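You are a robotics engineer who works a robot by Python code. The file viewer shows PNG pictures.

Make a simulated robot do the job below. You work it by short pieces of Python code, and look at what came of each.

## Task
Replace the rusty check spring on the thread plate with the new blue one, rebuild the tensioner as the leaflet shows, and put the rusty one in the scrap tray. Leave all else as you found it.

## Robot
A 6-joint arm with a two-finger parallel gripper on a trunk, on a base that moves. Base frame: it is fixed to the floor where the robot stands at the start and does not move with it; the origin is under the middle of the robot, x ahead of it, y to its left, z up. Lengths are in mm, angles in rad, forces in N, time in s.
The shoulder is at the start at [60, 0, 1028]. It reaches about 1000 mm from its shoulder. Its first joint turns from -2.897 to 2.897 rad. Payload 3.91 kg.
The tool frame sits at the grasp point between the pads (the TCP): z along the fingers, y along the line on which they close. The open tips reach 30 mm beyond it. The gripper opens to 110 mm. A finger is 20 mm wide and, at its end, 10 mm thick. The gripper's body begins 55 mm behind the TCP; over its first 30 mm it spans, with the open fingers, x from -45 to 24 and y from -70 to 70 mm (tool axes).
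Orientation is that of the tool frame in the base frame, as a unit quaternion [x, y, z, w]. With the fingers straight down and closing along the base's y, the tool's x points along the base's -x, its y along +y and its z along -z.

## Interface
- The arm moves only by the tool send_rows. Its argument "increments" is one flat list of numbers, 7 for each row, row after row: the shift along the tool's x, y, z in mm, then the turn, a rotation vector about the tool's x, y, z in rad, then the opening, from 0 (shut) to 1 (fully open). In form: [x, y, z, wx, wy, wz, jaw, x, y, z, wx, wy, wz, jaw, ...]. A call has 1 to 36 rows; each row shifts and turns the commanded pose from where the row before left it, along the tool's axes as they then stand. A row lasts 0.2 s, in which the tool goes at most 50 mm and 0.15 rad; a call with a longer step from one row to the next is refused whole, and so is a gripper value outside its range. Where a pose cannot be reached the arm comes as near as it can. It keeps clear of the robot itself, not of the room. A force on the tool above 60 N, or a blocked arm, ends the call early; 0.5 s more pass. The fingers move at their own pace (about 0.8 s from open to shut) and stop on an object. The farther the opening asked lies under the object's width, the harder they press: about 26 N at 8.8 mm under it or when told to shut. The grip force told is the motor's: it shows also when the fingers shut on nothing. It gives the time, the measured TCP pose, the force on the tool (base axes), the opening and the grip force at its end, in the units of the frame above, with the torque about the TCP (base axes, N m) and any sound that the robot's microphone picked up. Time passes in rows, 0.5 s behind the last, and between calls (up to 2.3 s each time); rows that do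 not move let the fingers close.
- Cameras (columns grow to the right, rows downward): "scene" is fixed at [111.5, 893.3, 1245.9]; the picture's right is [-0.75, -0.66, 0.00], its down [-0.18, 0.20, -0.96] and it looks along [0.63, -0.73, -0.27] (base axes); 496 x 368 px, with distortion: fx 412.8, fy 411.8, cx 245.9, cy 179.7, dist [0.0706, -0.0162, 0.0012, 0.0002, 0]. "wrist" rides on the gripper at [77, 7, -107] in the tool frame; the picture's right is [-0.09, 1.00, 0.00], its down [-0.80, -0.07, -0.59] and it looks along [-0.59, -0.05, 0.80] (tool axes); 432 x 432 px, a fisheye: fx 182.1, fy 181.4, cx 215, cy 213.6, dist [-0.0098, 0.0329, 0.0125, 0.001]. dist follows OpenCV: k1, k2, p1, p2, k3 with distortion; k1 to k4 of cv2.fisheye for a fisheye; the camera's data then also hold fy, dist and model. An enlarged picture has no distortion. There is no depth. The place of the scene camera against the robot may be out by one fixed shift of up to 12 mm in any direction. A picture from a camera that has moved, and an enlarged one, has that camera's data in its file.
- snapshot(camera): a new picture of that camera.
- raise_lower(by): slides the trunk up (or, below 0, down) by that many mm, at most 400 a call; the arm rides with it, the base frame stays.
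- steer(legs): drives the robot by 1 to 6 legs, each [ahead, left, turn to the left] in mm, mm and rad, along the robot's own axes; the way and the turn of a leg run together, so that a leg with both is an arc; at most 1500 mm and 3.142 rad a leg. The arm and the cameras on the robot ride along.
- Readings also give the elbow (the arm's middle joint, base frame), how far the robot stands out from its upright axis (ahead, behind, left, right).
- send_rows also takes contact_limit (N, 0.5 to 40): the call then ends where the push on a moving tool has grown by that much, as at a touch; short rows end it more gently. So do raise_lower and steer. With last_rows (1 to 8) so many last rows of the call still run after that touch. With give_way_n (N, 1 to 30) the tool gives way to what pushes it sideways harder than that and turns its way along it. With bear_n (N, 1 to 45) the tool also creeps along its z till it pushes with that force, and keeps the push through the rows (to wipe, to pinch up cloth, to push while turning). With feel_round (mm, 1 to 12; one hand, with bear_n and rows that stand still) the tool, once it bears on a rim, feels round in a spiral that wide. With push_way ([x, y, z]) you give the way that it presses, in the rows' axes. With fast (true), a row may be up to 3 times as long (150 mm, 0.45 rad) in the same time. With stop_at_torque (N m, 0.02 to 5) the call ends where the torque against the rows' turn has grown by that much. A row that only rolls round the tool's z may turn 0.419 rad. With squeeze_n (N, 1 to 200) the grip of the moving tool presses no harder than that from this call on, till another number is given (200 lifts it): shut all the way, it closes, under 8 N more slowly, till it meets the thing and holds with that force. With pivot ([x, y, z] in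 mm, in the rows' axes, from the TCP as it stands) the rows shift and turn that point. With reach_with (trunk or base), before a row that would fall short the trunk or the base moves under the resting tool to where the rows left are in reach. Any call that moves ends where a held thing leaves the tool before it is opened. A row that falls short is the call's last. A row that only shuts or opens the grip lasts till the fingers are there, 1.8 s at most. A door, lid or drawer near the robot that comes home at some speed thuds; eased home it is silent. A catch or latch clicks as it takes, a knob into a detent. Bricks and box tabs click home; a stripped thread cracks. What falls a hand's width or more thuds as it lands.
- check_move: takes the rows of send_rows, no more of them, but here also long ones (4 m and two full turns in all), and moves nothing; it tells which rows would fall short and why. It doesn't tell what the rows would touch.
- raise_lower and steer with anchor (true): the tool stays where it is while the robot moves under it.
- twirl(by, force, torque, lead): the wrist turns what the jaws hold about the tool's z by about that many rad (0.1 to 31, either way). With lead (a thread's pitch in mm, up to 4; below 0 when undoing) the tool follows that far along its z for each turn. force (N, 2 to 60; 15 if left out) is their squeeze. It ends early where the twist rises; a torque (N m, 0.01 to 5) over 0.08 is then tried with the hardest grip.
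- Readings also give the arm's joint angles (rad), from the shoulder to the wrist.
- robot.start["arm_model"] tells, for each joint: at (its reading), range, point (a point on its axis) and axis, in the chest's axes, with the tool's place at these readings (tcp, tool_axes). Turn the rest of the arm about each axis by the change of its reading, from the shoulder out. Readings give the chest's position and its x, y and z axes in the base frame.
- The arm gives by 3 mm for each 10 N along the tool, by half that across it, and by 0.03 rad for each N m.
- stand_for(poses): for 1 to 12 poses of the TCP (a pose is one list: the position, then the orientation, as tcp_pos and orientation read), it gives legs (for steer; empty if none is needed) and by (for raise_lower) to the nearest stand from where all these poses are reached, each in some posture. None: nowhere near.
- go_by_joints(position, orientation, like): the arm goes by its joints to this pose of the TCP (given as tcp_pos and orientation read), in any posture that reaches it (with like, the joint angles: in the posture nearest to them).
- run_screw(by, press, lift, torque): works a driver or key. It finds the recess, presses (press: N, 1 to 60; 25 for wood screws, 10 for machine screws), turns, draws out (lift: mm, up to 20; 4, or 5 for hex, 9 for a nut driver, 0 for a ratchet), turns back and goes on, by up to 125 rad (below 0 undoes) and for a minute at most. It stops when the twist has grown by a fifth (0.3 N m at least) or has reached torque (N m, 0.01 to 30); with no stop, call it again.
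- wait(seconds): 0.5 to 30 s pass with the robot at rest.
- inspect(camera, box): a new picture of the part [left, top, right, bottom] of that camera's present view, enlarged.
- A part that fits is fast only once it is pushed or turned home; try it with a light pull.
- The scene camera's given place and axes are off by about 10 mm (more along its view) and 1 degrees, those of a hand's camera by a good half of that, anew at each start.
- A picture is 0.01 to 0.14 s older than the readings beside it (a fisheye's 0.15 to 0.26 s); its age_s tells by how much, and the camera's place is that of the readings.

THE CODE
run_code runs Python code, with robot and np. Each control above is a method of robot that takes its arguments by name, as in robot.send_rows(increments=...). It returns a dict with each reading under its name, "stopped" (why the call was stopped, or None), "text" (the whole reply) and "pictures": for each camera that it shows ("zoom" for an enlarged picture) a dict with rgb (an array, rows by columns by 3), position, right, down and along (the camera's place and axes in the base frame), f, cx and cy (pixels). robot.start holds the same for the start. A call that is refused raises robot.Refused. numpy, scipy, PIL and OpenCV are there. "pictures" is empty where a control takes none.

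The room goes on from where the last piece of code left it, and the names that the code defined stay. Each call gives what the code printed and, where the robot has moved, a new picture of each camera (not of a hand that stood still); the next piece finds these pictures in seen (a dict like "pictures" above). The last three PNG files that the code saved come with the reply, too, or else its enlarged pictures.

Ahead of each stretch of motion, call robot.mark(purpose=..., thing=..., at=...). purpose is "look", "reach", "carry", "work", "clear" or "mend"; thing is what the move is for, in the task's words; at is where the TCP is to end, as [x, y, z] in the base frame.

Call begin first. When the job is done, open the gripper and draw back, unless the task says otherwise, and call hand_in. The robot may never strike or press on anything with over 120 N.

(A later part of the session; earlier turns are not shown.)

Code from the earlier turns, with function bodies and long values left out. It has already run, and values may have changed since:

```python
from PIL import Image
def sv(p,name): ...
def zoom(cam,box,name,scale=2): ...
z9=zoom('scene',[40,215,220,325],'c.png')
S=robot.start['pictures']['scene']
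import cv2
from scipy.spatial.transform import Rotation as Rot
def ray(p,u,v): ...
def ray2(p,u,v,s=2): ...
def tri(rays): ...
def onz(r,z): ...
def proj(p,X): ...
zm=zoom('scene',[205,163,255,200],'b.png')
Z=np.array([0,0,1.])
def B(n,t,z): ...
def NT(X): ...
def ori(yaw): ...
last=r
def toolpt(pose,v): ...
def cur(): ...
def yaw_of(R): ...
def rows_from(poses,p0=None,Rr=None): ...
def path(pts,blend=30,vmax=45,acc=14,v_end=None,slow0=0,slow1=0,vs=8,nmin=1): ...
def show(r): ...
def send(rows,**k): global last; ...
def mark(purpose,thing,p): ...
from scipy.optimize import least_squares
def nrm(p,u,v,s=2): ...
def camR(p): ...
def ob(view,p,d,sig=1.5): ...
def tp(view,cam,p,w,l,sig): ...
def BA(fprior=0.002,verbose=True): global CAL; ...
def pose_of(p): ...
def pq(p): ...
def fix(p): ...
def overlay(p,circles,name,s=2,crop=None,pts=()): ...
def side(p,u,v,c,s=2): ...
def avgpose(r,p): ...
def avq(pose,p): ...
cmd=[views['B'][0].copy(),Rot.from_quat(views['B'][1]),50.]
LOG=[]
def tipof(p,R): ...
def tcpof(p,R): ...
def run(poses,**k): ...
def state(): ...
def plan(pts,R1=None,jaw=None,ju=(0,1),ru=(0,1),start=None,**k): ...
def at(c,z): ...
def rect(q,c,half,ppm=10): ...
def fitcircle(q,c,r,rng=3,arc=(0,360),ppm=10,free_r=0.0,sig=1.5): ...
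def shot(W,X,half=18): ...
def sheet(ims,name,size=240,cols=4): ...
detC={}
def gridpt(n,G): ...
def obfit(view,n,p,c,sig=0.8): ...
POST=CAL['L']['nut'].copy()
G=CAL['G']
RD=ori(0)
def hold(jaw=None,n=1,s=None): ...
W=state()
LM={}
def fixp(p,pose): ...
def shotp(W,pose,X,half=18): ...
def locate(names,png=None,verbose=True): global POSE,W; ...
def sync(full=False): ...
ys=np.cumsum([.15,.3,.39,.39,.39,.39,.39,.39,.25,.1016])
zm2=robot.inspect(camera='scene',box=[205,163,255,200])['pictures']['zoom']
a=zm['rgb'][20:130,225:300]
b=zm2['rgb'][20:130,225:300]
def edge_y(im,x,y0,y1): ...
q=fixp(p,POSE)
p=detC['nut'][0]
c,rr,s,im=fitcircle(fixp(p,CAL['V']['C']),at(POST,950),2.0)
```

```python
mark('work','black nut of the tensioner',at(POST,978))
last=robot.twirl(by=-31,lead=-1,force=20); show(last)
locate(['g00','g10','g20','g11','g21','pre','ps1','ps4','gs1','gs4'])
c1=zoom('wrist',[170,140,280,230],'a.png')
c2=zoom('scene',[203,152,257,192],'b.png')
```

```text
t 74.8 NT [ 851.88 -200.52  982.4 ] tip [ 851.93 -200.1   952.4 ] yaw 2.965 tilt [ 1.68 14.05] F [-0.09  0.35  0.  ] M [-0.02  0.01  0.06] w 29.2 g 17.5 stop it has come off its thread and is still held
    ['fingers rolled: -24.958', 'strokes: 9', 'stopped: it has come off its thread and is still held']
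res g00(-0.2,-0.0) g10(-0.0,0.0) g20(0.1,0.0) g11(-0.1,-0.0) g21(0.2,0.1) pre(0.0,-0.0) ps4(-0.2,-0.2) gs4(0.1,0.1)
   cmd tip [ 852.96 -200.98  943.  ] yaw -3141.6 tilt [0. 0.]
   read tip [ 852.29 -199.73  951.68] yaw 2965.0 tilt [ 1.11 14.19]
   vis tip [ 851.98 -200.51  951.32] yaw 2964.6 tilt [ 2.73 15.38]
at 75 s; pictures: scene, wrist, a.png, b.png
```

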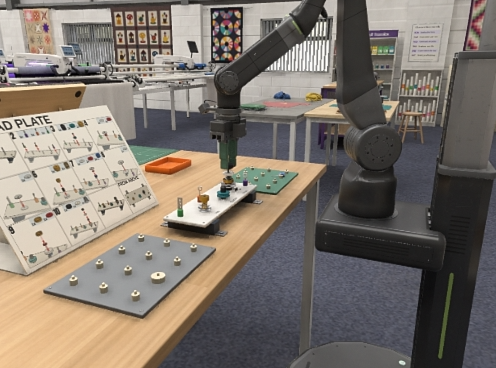

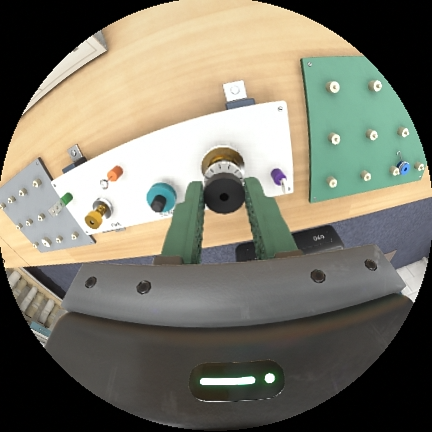

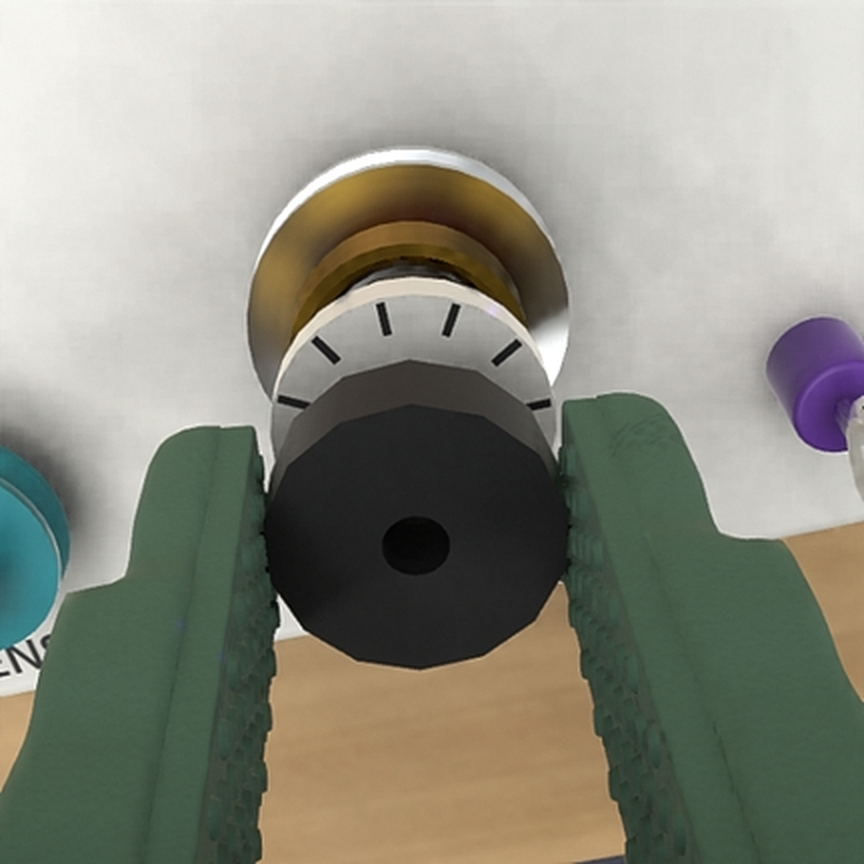

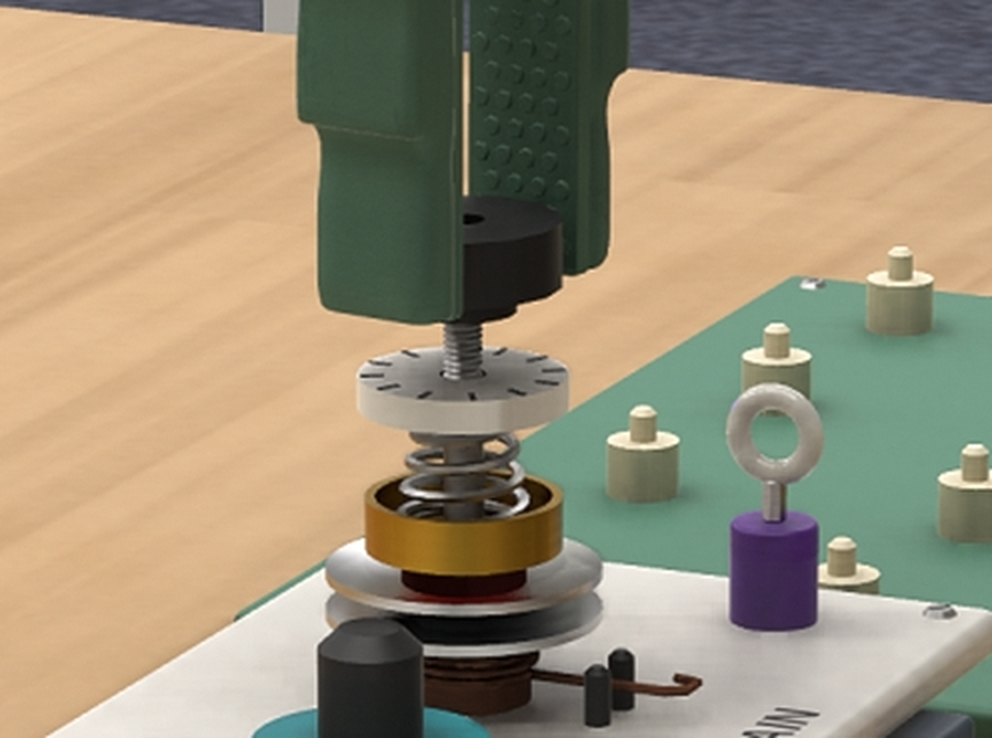

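```python
POST=B(852.92,-200.98,950.7); LM['post']=(POST,2.03)
YW=2.3; RW=ori(YW)
def inhand(h,r,off=None,half=28,png=None,**k):
    """circle of radius r lying h above the tips -> centre relative to tip (tool axes)"""
    t=tipof(*POSE); X=t+h*Z+(0 if off is None else POSE[1].apply([off[0],off[1],0]))
    p=shotp(W,POSE,X,half); c,rr,s,im=fitcircle(fixp(p,POSE),X,r,**k)
    o=POSE[1].inv().apply(c-t); print('inhand',o,'r %.2f s %.1f'%(rr,s),'world',NT(c)); IMS.append(im); return o
IMS=[]
def szoom(X,name,w=44):
    u,v=proj(fix(S),X)[0]; h=w*368/496
    return zoom('scene',[int(u-w/2),int(v-h/2),int(u-w/2)+w,int(v-h/2)+int(round(h))],name)
def wzoom(name): return zoom('wrist',[170,135,280,235],name)
def peg(n): return gridpt(n,G)
def aim(c,z,off,R): return at(c-R.apply([off[0],off[1],0]),z)
off=inhand(10.9,3.38)
sync(True); cmd[2]=18
tg=aim(peg('g22'),880,off,RW)
ps=plan([at(tipof(*POSE),985),at(tg,975),tg],R1=RW,ru=(.06,.85),blend=[(24,60),(100,70)],slow0=8,vs=6,vmax=42,acc=12)
print(len(ps),robot.check_move(increments=rows_from([(tcpof(p,R),R,j) for p,R,j in ps],cmd[0],cmd[1]))['text'])
mark('carry','black nut of the tensioner',at(tg,900))
run(ps)
GL=['g00','g10','g20','g01','g11','g21','g12','g13','g23','gs3','gs4']
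locate(GL); off=inhand(10.9,3.38)
wzoom('a.png'); szoom(peg('g22')+5*Z,'b.png'); sheet(IMS,'c.png')
```

```text
inhand [  0.77  -0.18 -10.9 ] r 3.33 s 4.3 world [ 852.74 -200.63  962.22]
14 every row is in reach
t 78.6 NT [ 909.98 -477.06  910.  ] tip [ 909.95 -477.11  880.  ] yaw 2.306 tilt [-1.11 -1.66] F [0.27 0.75 0.4 ] M [ 0.03  0.01 -0.01] w 29.2 g 25.9 stop None
    ["joints allow a turn about the tool's z of: [5.585, -0.349]"]
res g11(-0.1,-0.1) g13(0.0,0.1) g23(-0.1,0.2) gs3(0.1,-0.4)
   cmd tip [ 909.49 -476.04  880.  ] yaw 2300.0 tilt [-0.  0.]
   read tip [ 910.48 -476.47  880.63] yaw 2305.6 tilt [-0.13 -2.42]
   vis tip [ 910.7  -478.15  879.09] yaw 2305.0 tilt [-0.39 -2.22]
inhand [  0.77  -0.18 -10.9 ] r 3.33 s 4.5 world [ 911.35 -478.58  889.99]
at 79 s; pictures: scene, wrist, a.png, b.png, c.png
```

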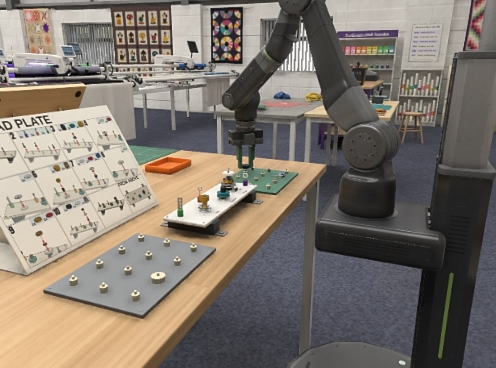

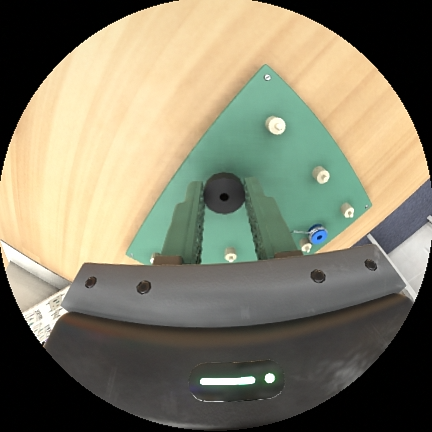

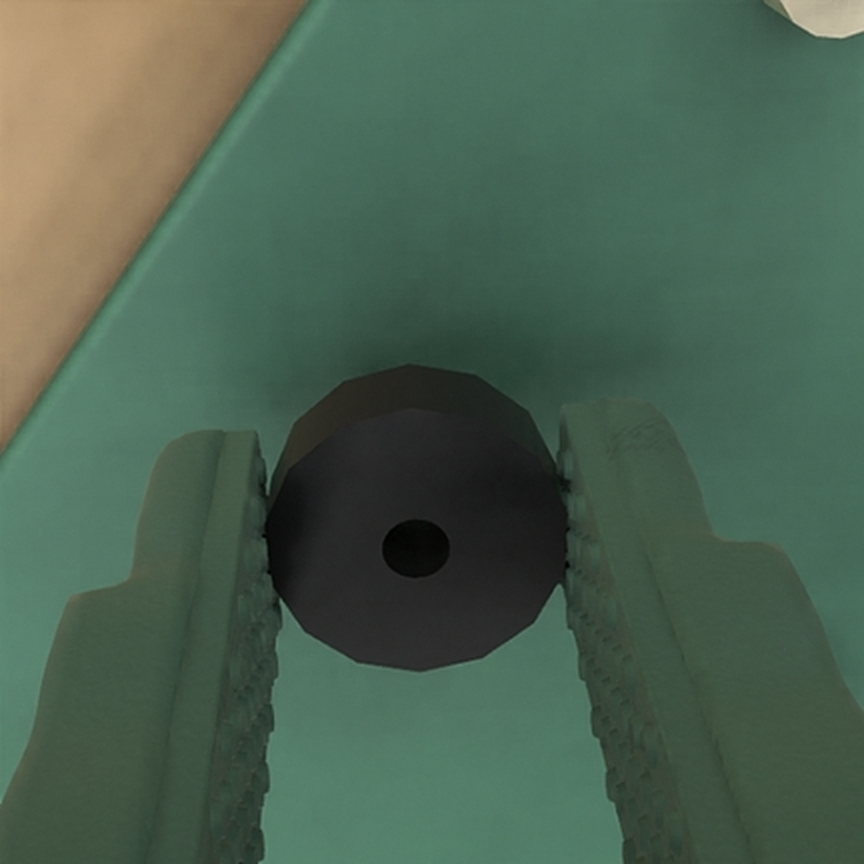

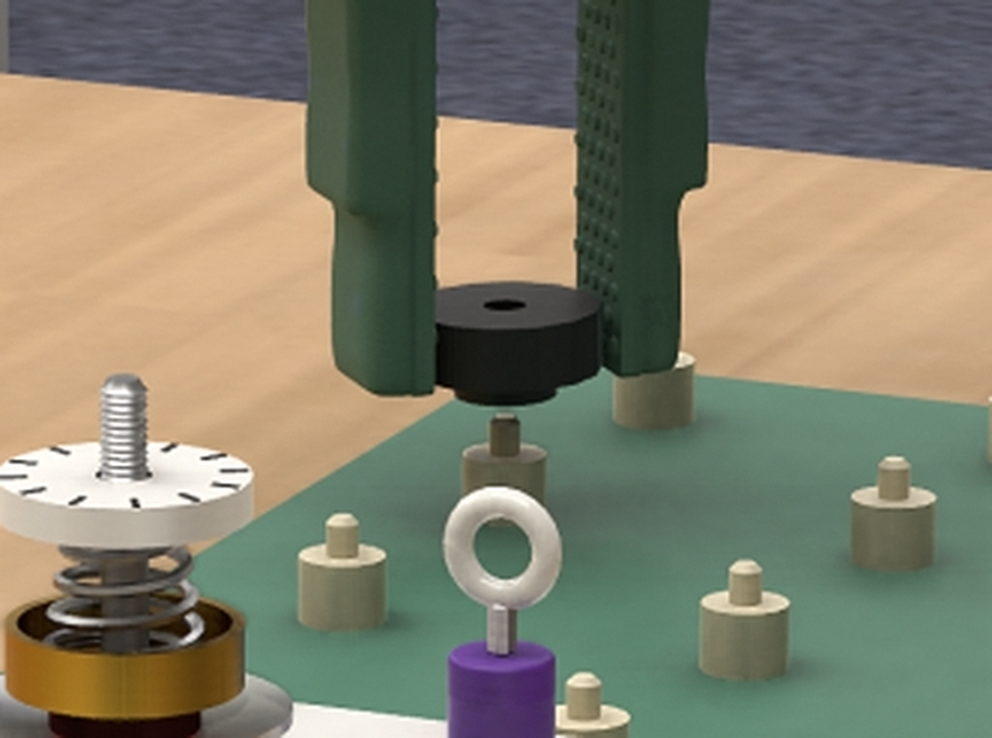

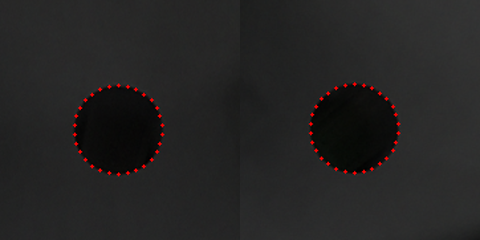

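```python
sync()
tg=aim(peg('g22'),870.2,off,RW)
run([(at(tg,z),RW,18) for z in (878.5,877,874.5,872,870.2)],contact_limit=6)
locate(GL); off=inhand(10.9,3.38)
szoom(peg('g22')+5*Z,'b.png'); zs=szoom(at(POST,922),'a.png',40)
print(side(zs,0,0,POST))
```

```text
t 80.0 NT [ 908.92 -474.98  901.7 ] tip [ 908.89 -475.03  871.7 ] yaw 2.306 tilt [-1.11 -1.66] F [ 0.95 -1.51 -0.3 ] M [-0.03 -0.02  0.02] w 29.2 g 25.7 stop None
    ["joints allow a turn about the tool's z of: [5.585, -0.349]"]
res g11(-0.1,-0.1) g13(0.0,0.1) g23(0.0,0.1) gs3(0.1,-0.5)
   cmd tip [ 909.49 -476.04  870.2 ] yaw 2300.0 tilt [0. 0.]
   read tip [ 909.76 -474.69  872.16] yaw 2305.0 tilt [-1.   -2.59]
   vis tip [ 909.39 -474.88  871.6 ] yaw 2304.1 tilt [-1.23 -2.48]
inhand [  0.78  -0.18 -10.9 ] r 3.34 s 4.5 world [ 910.05 -475.32  882.5 ]
(55.9, 968.2)
at 80 s; pictures: scene, wrist, b.png, a.png
```

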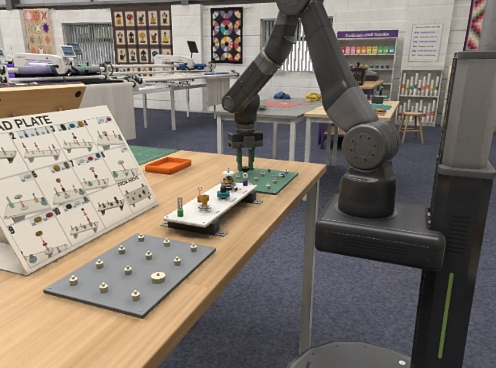

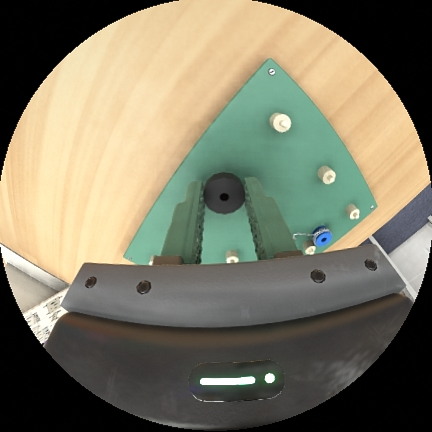

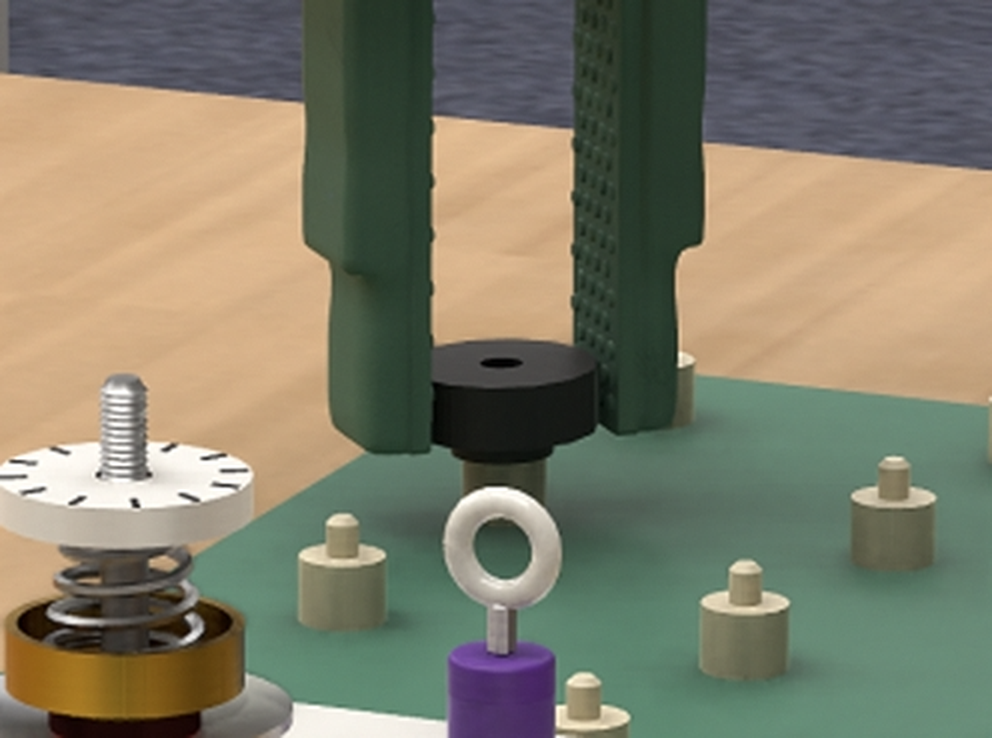

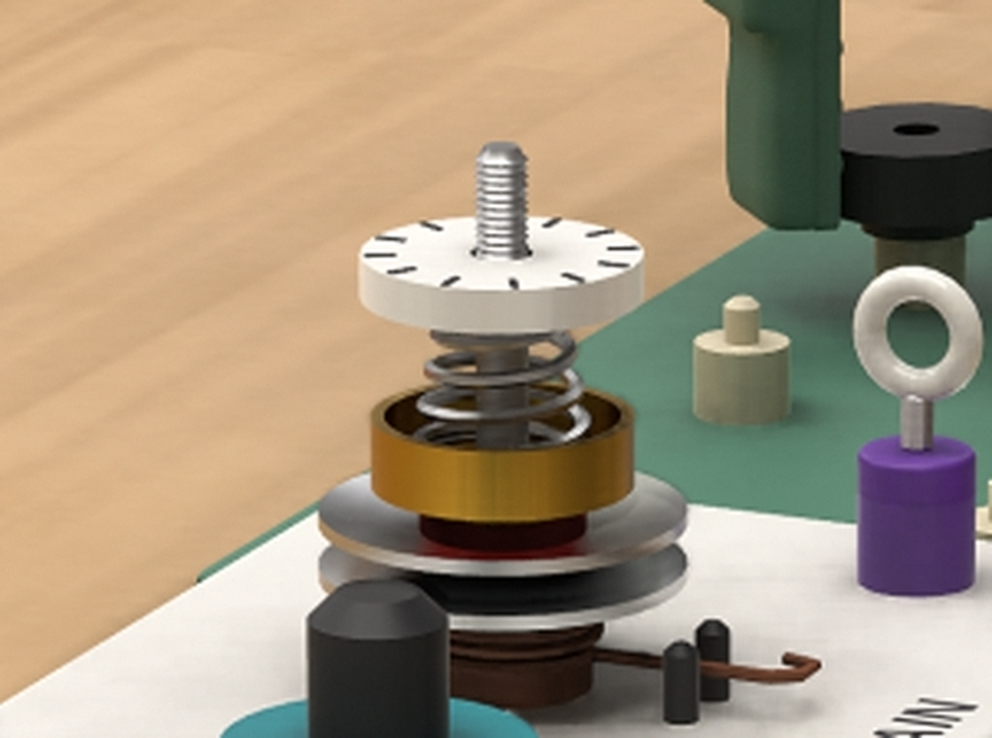

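```python
locate(GL+['g03','g02','gs2'],'a.png'); off=inhand(10.9,3.38); print(W['age_s'])
p=szoom(peg('g22')+5*Z,'b.png')
print(side(p,501,362,peg('g22')),side(p,504,304,peg('g22')),side(p,894,459,peg('g12')),side(p,342,516,peg('g21')))
```

```text
res g11(-0.1,-0.1) g13(0.0,0.1) g23(0.0,0.1) gs3(0.1,-0.5) g03(0.0,0.1) g02(-0.1,-0.0)
   cmd tip [ 909.49 -476.04  870.2 ] yaw 2300.0 tilt [0. 0.]
   read tip [ 909.76 -474.69  872.16] yaw 2305.0 tilt [-1.   -2.59]
   vis tip [ 909.39 -474.9   871.63] yaw 2304.4 tilt [-0.66 -2.54]
inhand [  0.78  -0.17 -10.9 ] r 3.33 s 4.5 world [ 910.04 -475.34  882.53]
0.164
(0.5, 881.8) (0.1, 891.1) (0.3, 873.2) (0.0, 873.1)
at 80 s; pictures: a.png, b.png
```

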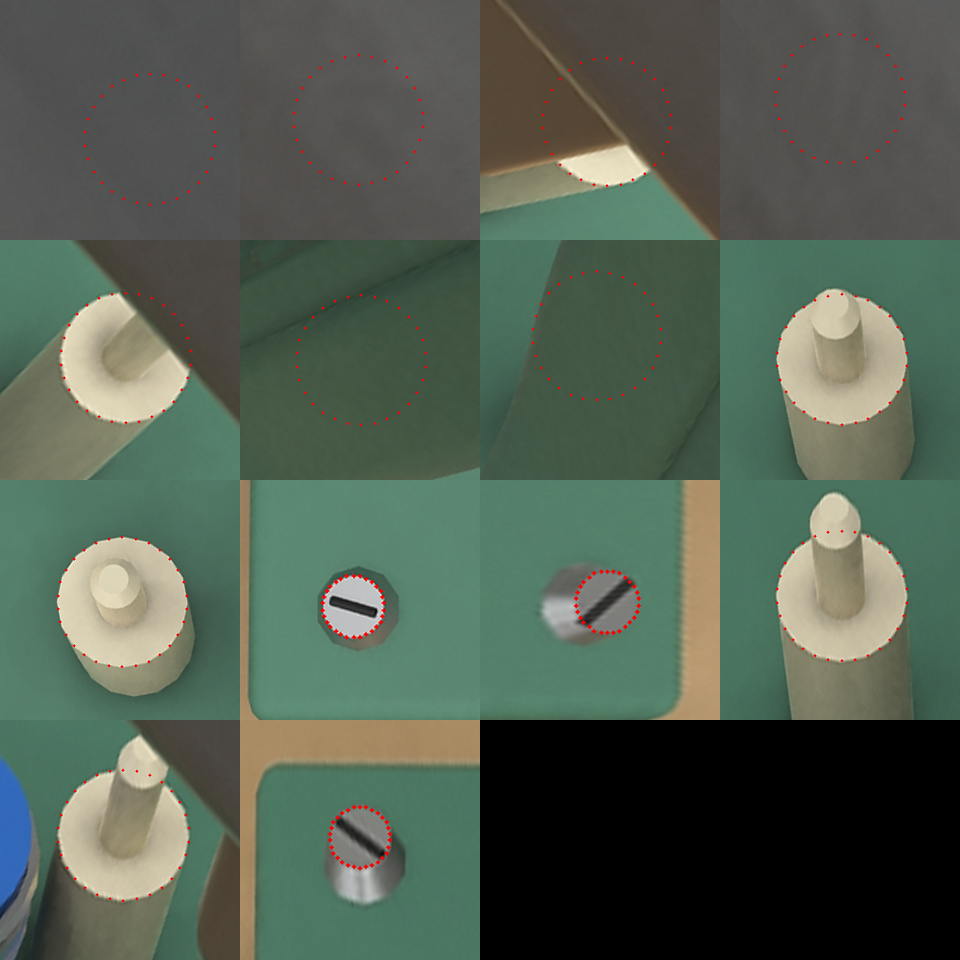

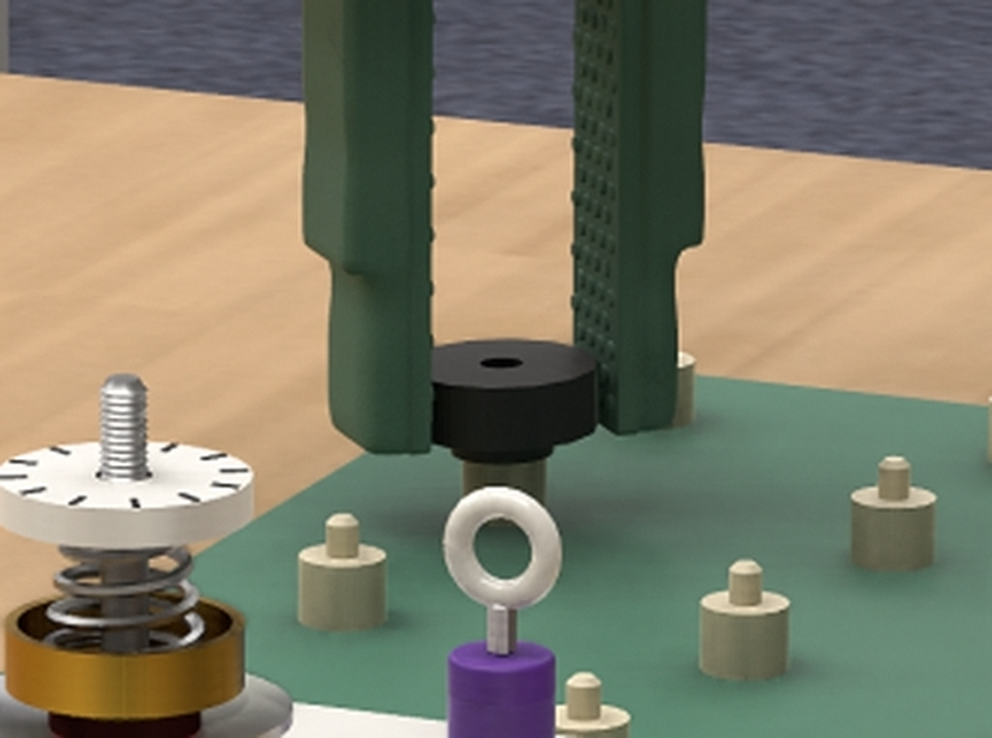

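```python
sync()
PARK={'nut':'g22'}
PL=['pre','ps1','ps4','ps2','post','g00','g10','g20','gs4','gs1']
GL=['g%d%d'%(i,j) for i in range(3) for j in range(4)]+['gs4','gs1','ps1','ps4']
def free(l): return [n for n in l if n not in PARK.values()]
def tip(): return tipof(cmd[0],cmd[1])
def hop(tg,z0,z1,up,down,start=None,**k):
    """rise straight to z0, arch over, come down straight from z1"""
    s=start[0] if start else tip(); top=max(z0,z1)+16; d=np.linalg.norm((tg-s)[:2])
    k=dict(dict(vmax=42,acc=12,slow1=8,vs=5),**k)
    return plan([at(s,top),at(tg,top),tg],blend=[(top-z0,up),(down,top-z1)],start=start,**k)
t0=aim(peg('g22'),870.6,off,RW)
mark('clear','black nut of the tensioner',at(t0,900.6))
run([(t0,RW,18),(t0,RW,44)])
mark('reach','white dial of the tensioner',at(POST,961.5))
run(hop(at(POST,931.5),888,956,70,45))
locate(PL,'c.png'); off=inhand(938.2-tipof(*POSE)[2],16.05,half=36)
wzoom('a.png'); p=szoom(at(POST,925),'b.png')
```

```text
t 80.9 NT [ 909.49 -474.87  900.8 ] tip [ 909.46 -474.92  870.8 ] yaw 2.306 tilt [-1.11 -1.66] F [-0.23 -0.34 -0.2 ] M [ 0.01 -0.    0.03] w 43.8 g 0.1 stop None
    ["joints allow a turn about the tool's z of: [5.585, -0.349]"]
t 84.6 NT [ 851.32 -198.83  961.6 ] tip [ 851.29 -198.88  931.6 ] yaw 2.306 tilt [-1.11 -1.66] F [-0.6   0.11 -0.4 ] M [0.01 0.02 0.  ] w 43.8 g 0.0 stop None
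    ["joints allow a turn about the tool's z of: [4.887, -1.047]"]
res ps1(-0.0,-0.0) ps4(-0.1,-0.2) g00(-0.0,0.0) g10(0.0,0.0) g20(0.2,0.1) gs4(0.0,0.0)
   cmd tip [ 852.92 -200.98  931.5 ] yaw 2300.0 tilt [0. 0.]
   read tip [ 852.39 -199.72  931.65] yaw 2305.8 tilt [-1.06 -2.81]
   vis tip [ 852.28 -199.25  931.53] yaw 2304.4 tilt [-1.18 -3.66]
inhand [ 2.07  0.6  -6.66] r 15.98 s 3.1 world [ 853.23 -201.16  938.2 ]
at 85 s; pictures: scene, wrist, c.png, a.png, b.png
```

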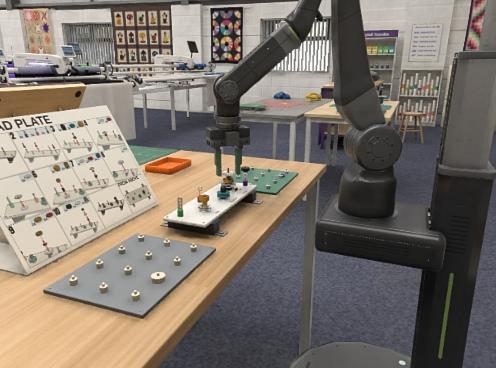

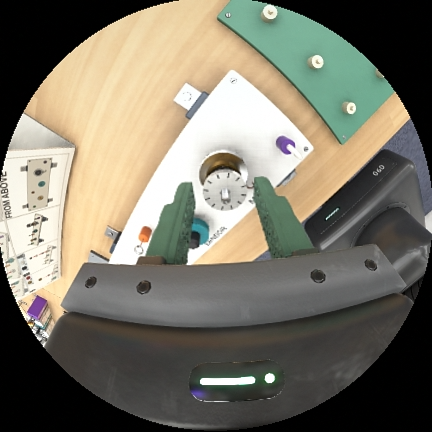

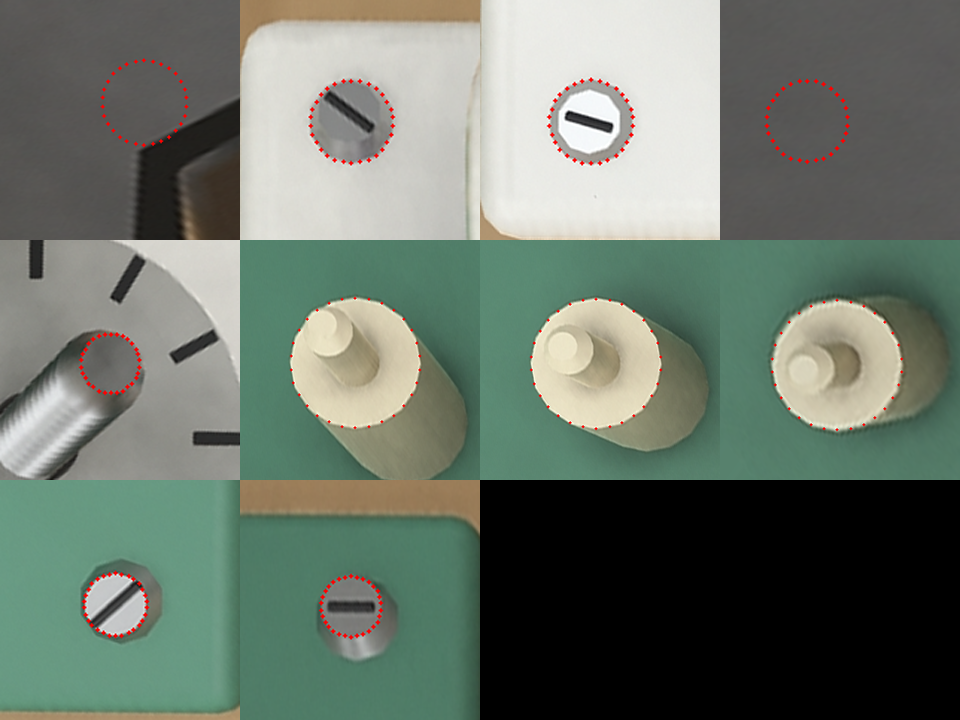

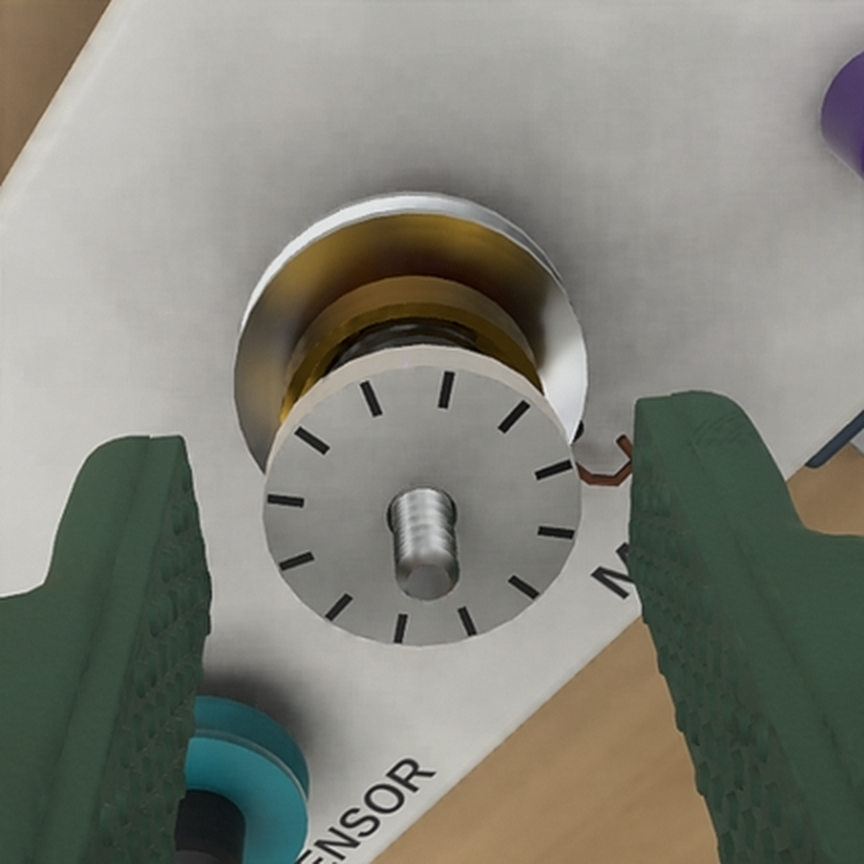

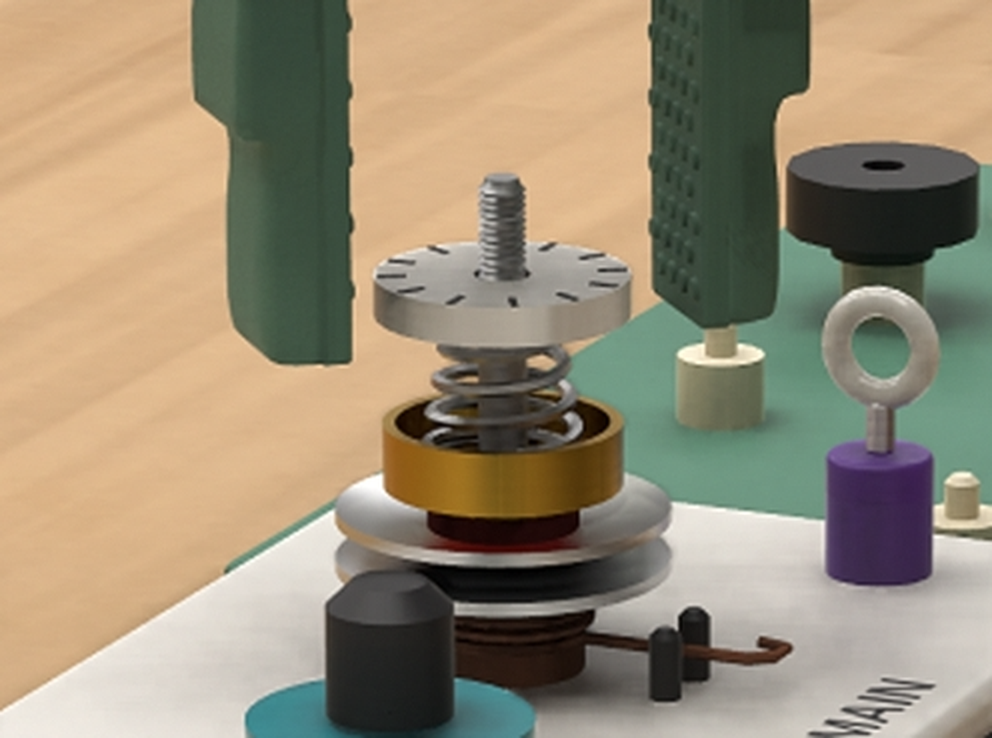

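```python
KS=1.006
def run(poses,**k):
    ps=[(tcpof(p,R),R,j) for p,R,j in poses]
    sc=[(cmd[0]+(p-cmd[0])/np.array([KS,KS,1]),R,j) for p,R,j in ps]
    r=send(rows_from(sc,cmd[0],cmd[1]),**k)
    cmd[:]=[ps[-1][0],ps[-1][1],ps[-1][2]]
    if r['stopped'] and not k.get('contact_limit') and not k.get('stop_at_torque'): raise RuntimeError(r['stopped'])
    return r
def show(r):
    R=Rot.from_quat(r['orientation'])
    print('t',r['time_s'],'tip',NT(np.array(r['tcp_pos'])+R.apply([0,0,30])),'yaw %.3f'%yaw_of(R),'F',NT(r['contact_force']),'M',NT(r['torque']),'w',r['grip_width'],'g',r['grasp_force'],'stop',r['stopped'])
    ex=[l for l in r['text'].split('\n') if l.split(':')[0] not in ('time_s','tcp_pos','orientation','contact_force','torque','grip_width','grasp_force','joint angles','elbow','trunk travel left (down, up)','robot x, y, heading','stands out','chest position','chest axes',"joints allow a turn about the tool's z of")]
    if ex: print('   ',ex)
PL=['ps1','ps4','g00','g10','g20','gs4','gs1','pre']
sync()
run([(at(POST,931.5),RW,38),(at(POST,931.5),RW,20)])
locate(free(PL)); H=938.2-tipof(*POSE)[2]; off=inhand(H,16.05,half=36)
tg=aim(peg('g21'),877-(H-5),off,RW)
mark('carry','white dial of the tensioner',at(tg,897-(H-5)))
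run(hop(tg,956,890,60,70,slow0=22,vs=7))
PARK['dial']='g21'
locate(free(GL)); IMS=[]; off=inhand(H,3.45,free_r=.3); print('peg',NT(peg('g21')))
wzoom('a.png'); p=szoom(peg('g21')+5*Z,'b.png'); sheet(IMS,'c.png')
```

```text
t 85.5 tip [ 852.77 -202.98  931.8 ] yaw 2.306 F [0.29 0.21 0.6 ] M [0.02 0.   0.04] w 31.1 g 26.1 stop None
res ps1(-0.1,-0.0) ps4(-0.1,-0.2) g00(-0.0,0.0) g10(0.1,0.0) g20(0.2,0.0) gs4(-0.0,0.0)
   cmd tip [ 852.92 -200.98  931.5 ] yaw 2300.0 tilt [0. 0.]
   read tip [ 853.15 -202.5   931.79] yaw 2305.2 tilt [-2.99 -4.02]
   vis tip [ 853.62 -201.58  930.59] yaw 2304.0 tilt [-2.78 -4.53]
inhand [-0.75 -0.11 -7.61] r 15.94 s 3.2 world [ 853.22 -200.92  938.2 ]
t 89.6 tip [ 910.84 -412.78  875.9 ] yaw 2.306 F [-0.1  -0.28  0.2 ] M [-0.02  0.01  0.  ] w 31.1 g 26.1 stop None
res g01(-0.1,-0.0) g02(0.0,0.0) g03(0.1,0.0) g10(-0.1,0.1) g12(-0.1,0.0) g13(-0.0,0.0) g23(0.1,-0.0) gs4(0.1,-0.1)
   cmd tip [ 911.21 -412.9   874.39] yaw 2300.0 tilt [0. 0.]
   read tip [ 912.19 -412.74  875.43] yaw 2303.8 tilt [-2.02 -3.44]
   vis tip [ 912.22 -413.35  873.64] yaw 2305.4 tilt [-0.1 -4.6]
inhand [-0.75 -0.08 -7.61] r 3.52 s 5.0 world [ 911.78 -412.7   881.25]
peg [ 910.79 -412.27  872.96]
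at 90 s; pictures: scene, wrist, a.png, b.png, c.png
```

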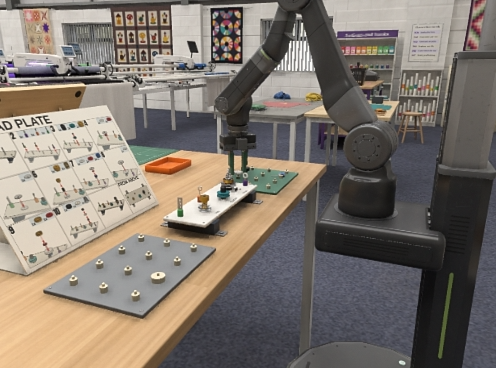

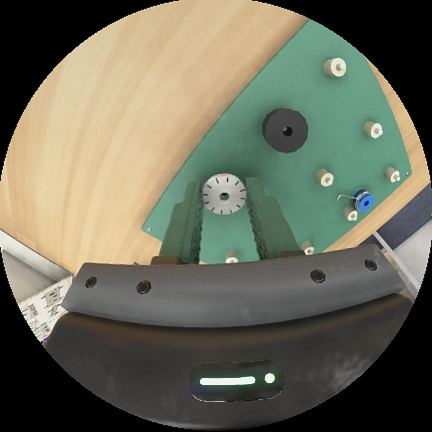

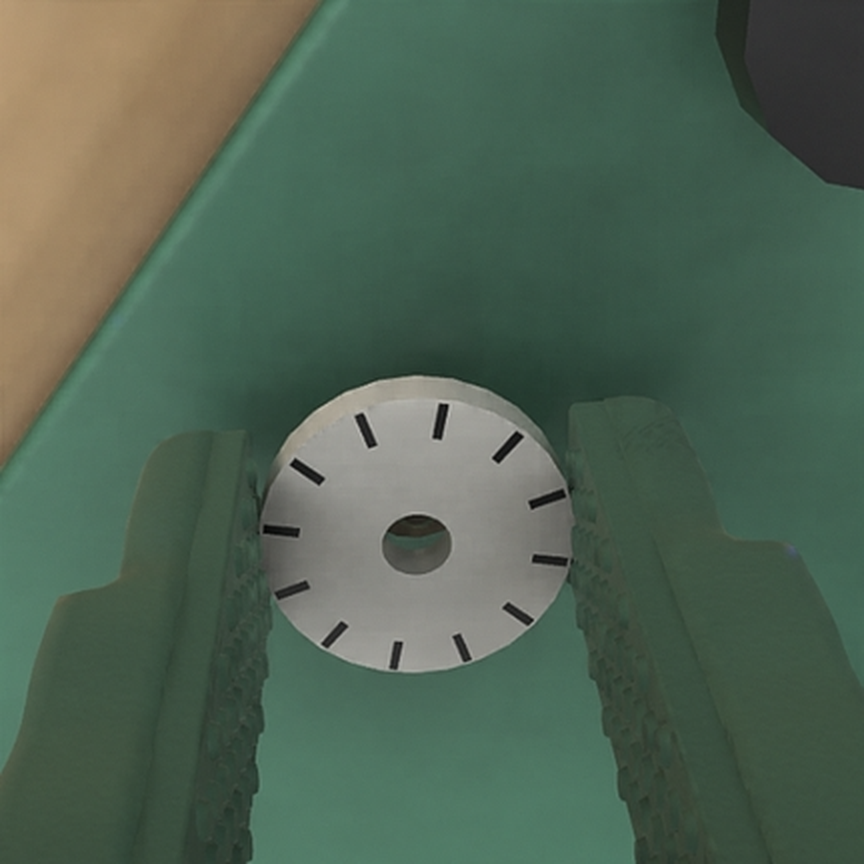

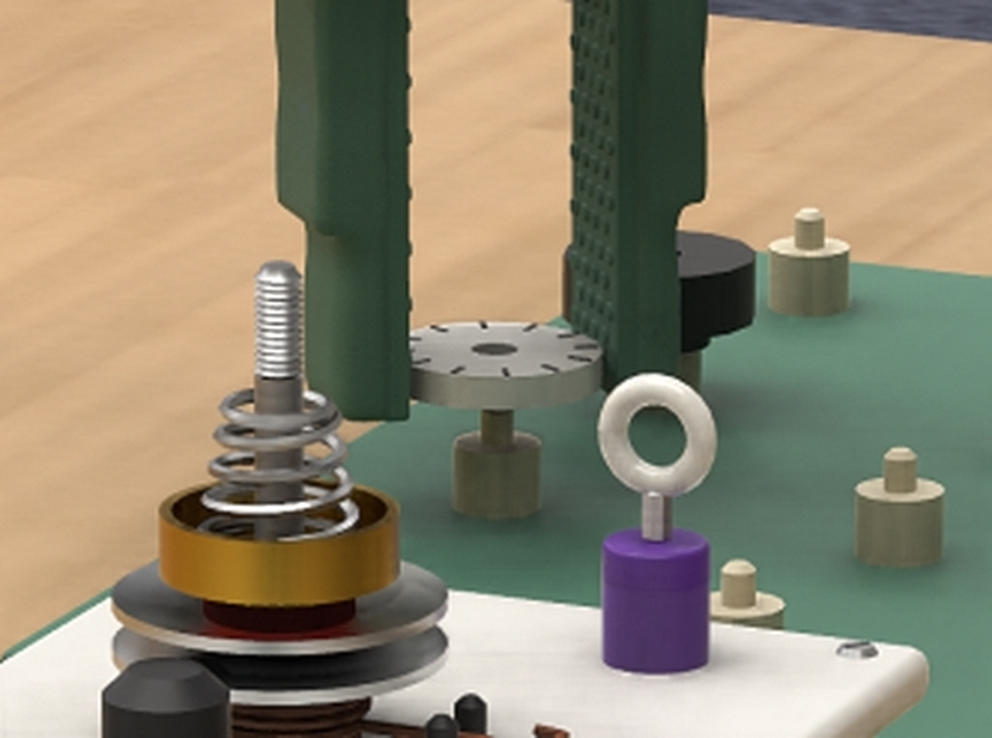

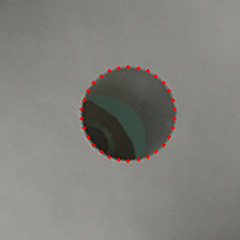

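```python
def sync(k=0.6,full=False):
    if full: cmd[0],cmd[1]=POSE
    else: cmd[0]=cmd[0]+k*(tipof(*POSE)-tip())
def lower(tg,lim=6,step=3.0):
    z0=tip()[2]; n=max(2,int(np.ceil((z0-1.2-tg[2])/step)))
    r=run([(at(tg,z),cmd[1],cmd[2]) for z in np.r_[z0-1.2,np.linspace(z0-1.2,tg[2],n+1)[1:]]],contact_limit=lim)
    if r['stopped']: raise RuntimeError(r['stopped'])
    return r
def release(thing,jaw):
    mark('clear',thing,cmd[0]); return run(hold(jaw))
sync()
lower(aim(peg('g21'),867.2-(H-5),off,RW))
locate(free(GL)); inhand(H,3.5)
release('white dial of the tensioner',42)
mark('reach','tension spring',at(POST,951))
run(hop(at(POST,921.3),880,956,70,45,jaw=34,ju=(.3,.6)))
locate(free(PL))
wzoom('a.png'); p=szoom(at(POST,920),'b.png')
```

```text
t 90.7 tip [ 911.11 -412.44  866.  ] yaw 2.306 F [0.93 0.52 0.3 ] M [-0.06 -0.02  0.01] w 31.1 g 25.8 stop None
res g02(-0.0,-0.0) g03(-0.0,0.0) g12(-0.0,-0.0) g13(0.0,0.0) g23(0.1,0.0) gs4(-0.0,-0.0)
   cmd tip [ 911.23 -412.89  864.59] yaw 2300.0 tilt [0. 0.]
   read tip [ 911.23 -412.41  866.15] yaw 2306.3 tilt [-3.54 -3.09]
   vis tip [ 911.06 -413.1   865.87] yaw 2305.7 tilt [-0.46 -3.54]
inhand [-0.73 -0.09 -7.61] r 3.53 s 5.1 world [ 910.64 -412.48  873.47]
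t 91.5 tip [ 911.13 -412.98  866.4 ] yaw 2.306 F [ 0.12  0.91 -0.5 ] M [-0.01 -0.02  0.02] w 42.0 g 0.1 stop None
    ['mean force: [0.27, -0.13, 0.07]']
t 94.5 tip [ 852.43 -200.87  922.5 ] yaw 2.308 F [0.55 0.65 0.4 ] M [-0.   -0.01  0.  ] w 34.0 g 0.0 stop None
res ps1(-0.0,0.0) ps4(-0.1,-0.1) g00(-0.1,-0.0) g10(0.1,0.0) g20(0.2,0.0) gs4(-0.0,0.0)
   cmd tip [ 852.92 -200.98  921.3 ] yaw 2300.0 tilt [0. 0.]
   read tip [ 852.64 -200.63  922.77] yaw 2306.5 tilt [-6.2  -2.43]
   vis tip [ 851.63 -200.41  921.97] yaw 2304.2 tilt [-5.7  -2.47]
at 95 s; pictures: scene, wrist, a.png, b.png
```

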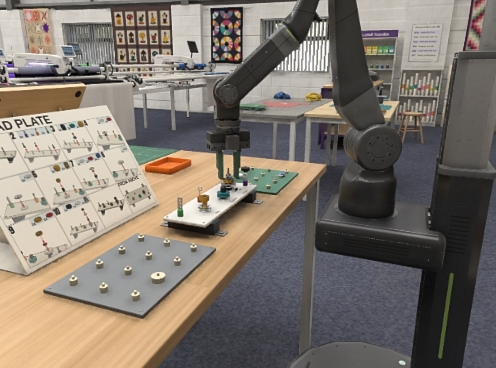

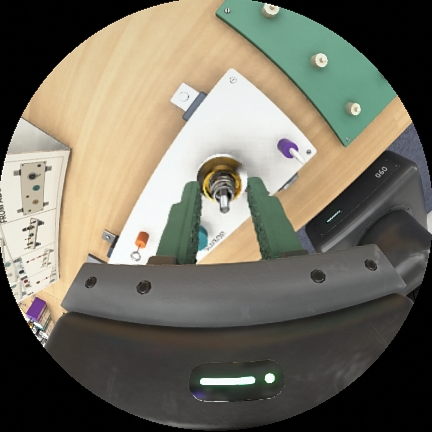

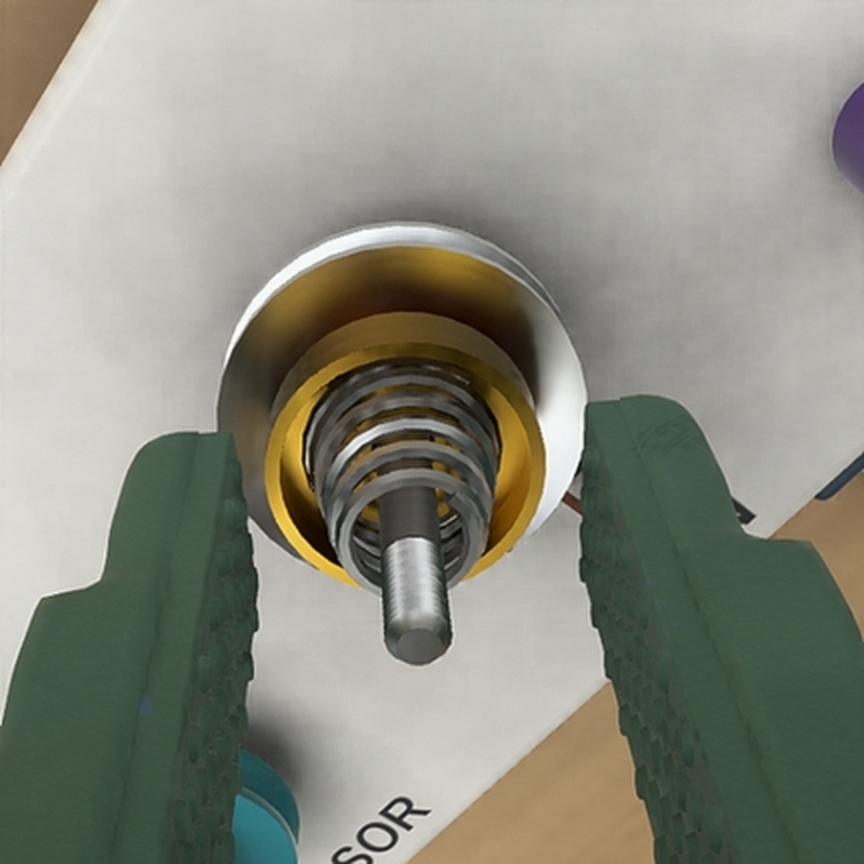

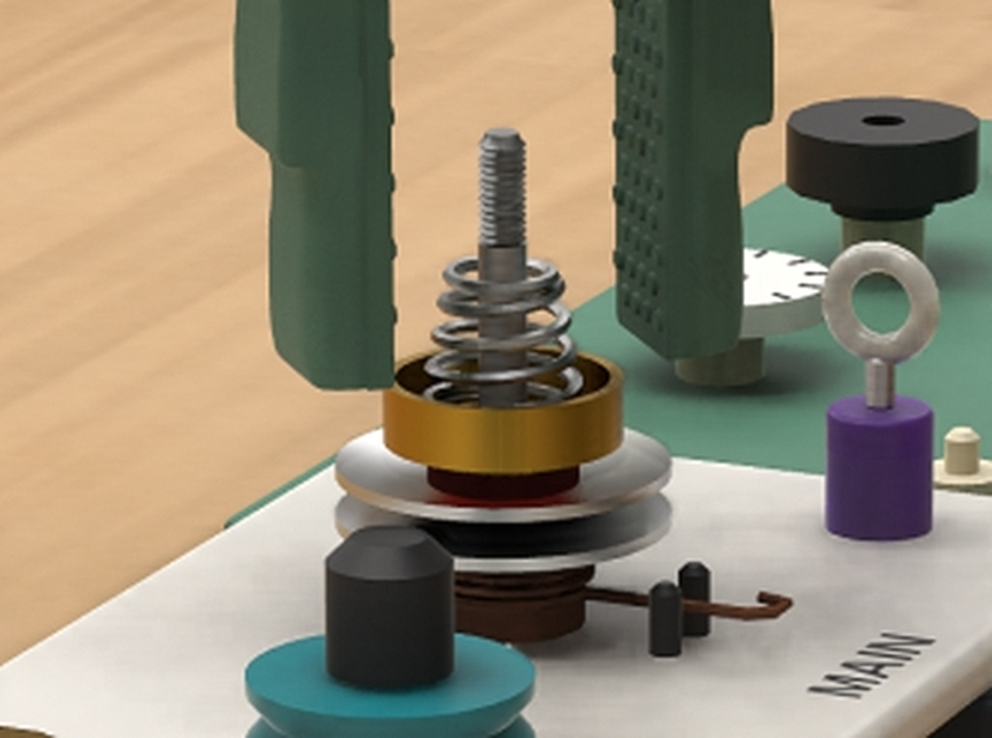

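```python
for n in ['y0','y1','y2','y01','y03','y11','y12','y13','y21','y22','y23']: LM[n]=(gridpt(n+'_s',G),6.52)
YL=['y0','y1','y2','y01','y03','y11','y12','y13','y21','y22','y23']
print([side(p,u,v,POST) for u,v in [(443,268),(562,270),(425,365),(583,385)]], side(z9,645,386,peg('ywide')), side(z9,606,403,peg('ywide')))
sync()
run([(at(POST,921.0),RW,27),(at(POST,921.0),RW,13.5)])
locate(free(PL)); ZG=tipof(*POSE)[2]
wzoom('a.png'); p=szoom(at(POST,920),'b.png')
```

```text
[(7.2, 933.1), (7.6, 932.8), (9.5, 920.5), (10.2, 917.9)] (0.2, 872.9) (12.5, 868.4)
t 95.6 tip [ 852.82 -200.49  921.1 ] yaw 2.306 F [-0.51 -0.24 -0.3 ] M [0.02 0.02 0.02] w 18.6 g 12.7 stop None
res ps1(-0.2,0.0) ps4(-0.1,-0.1) g00(-0.0,0.1) g10(0.0,0.0) g20(0.2,-0.0) gs4(0.1,0.0) gs1(0.1,-0.0)
   cmd tip [ 852.92 -200.98  921.  ] yaw 2300.0 tilt [0. 0.]
   read tip [ 853.   -200.36  921.87] yaw 2304.9 tilt [2.4  1.27]
   vis tip [ 852.66 -201.03  920.92] yaw 2304.3 tilt [-0.15  0.13]
at 96 s; pictures: scene, wrist, a.png, b.png
```

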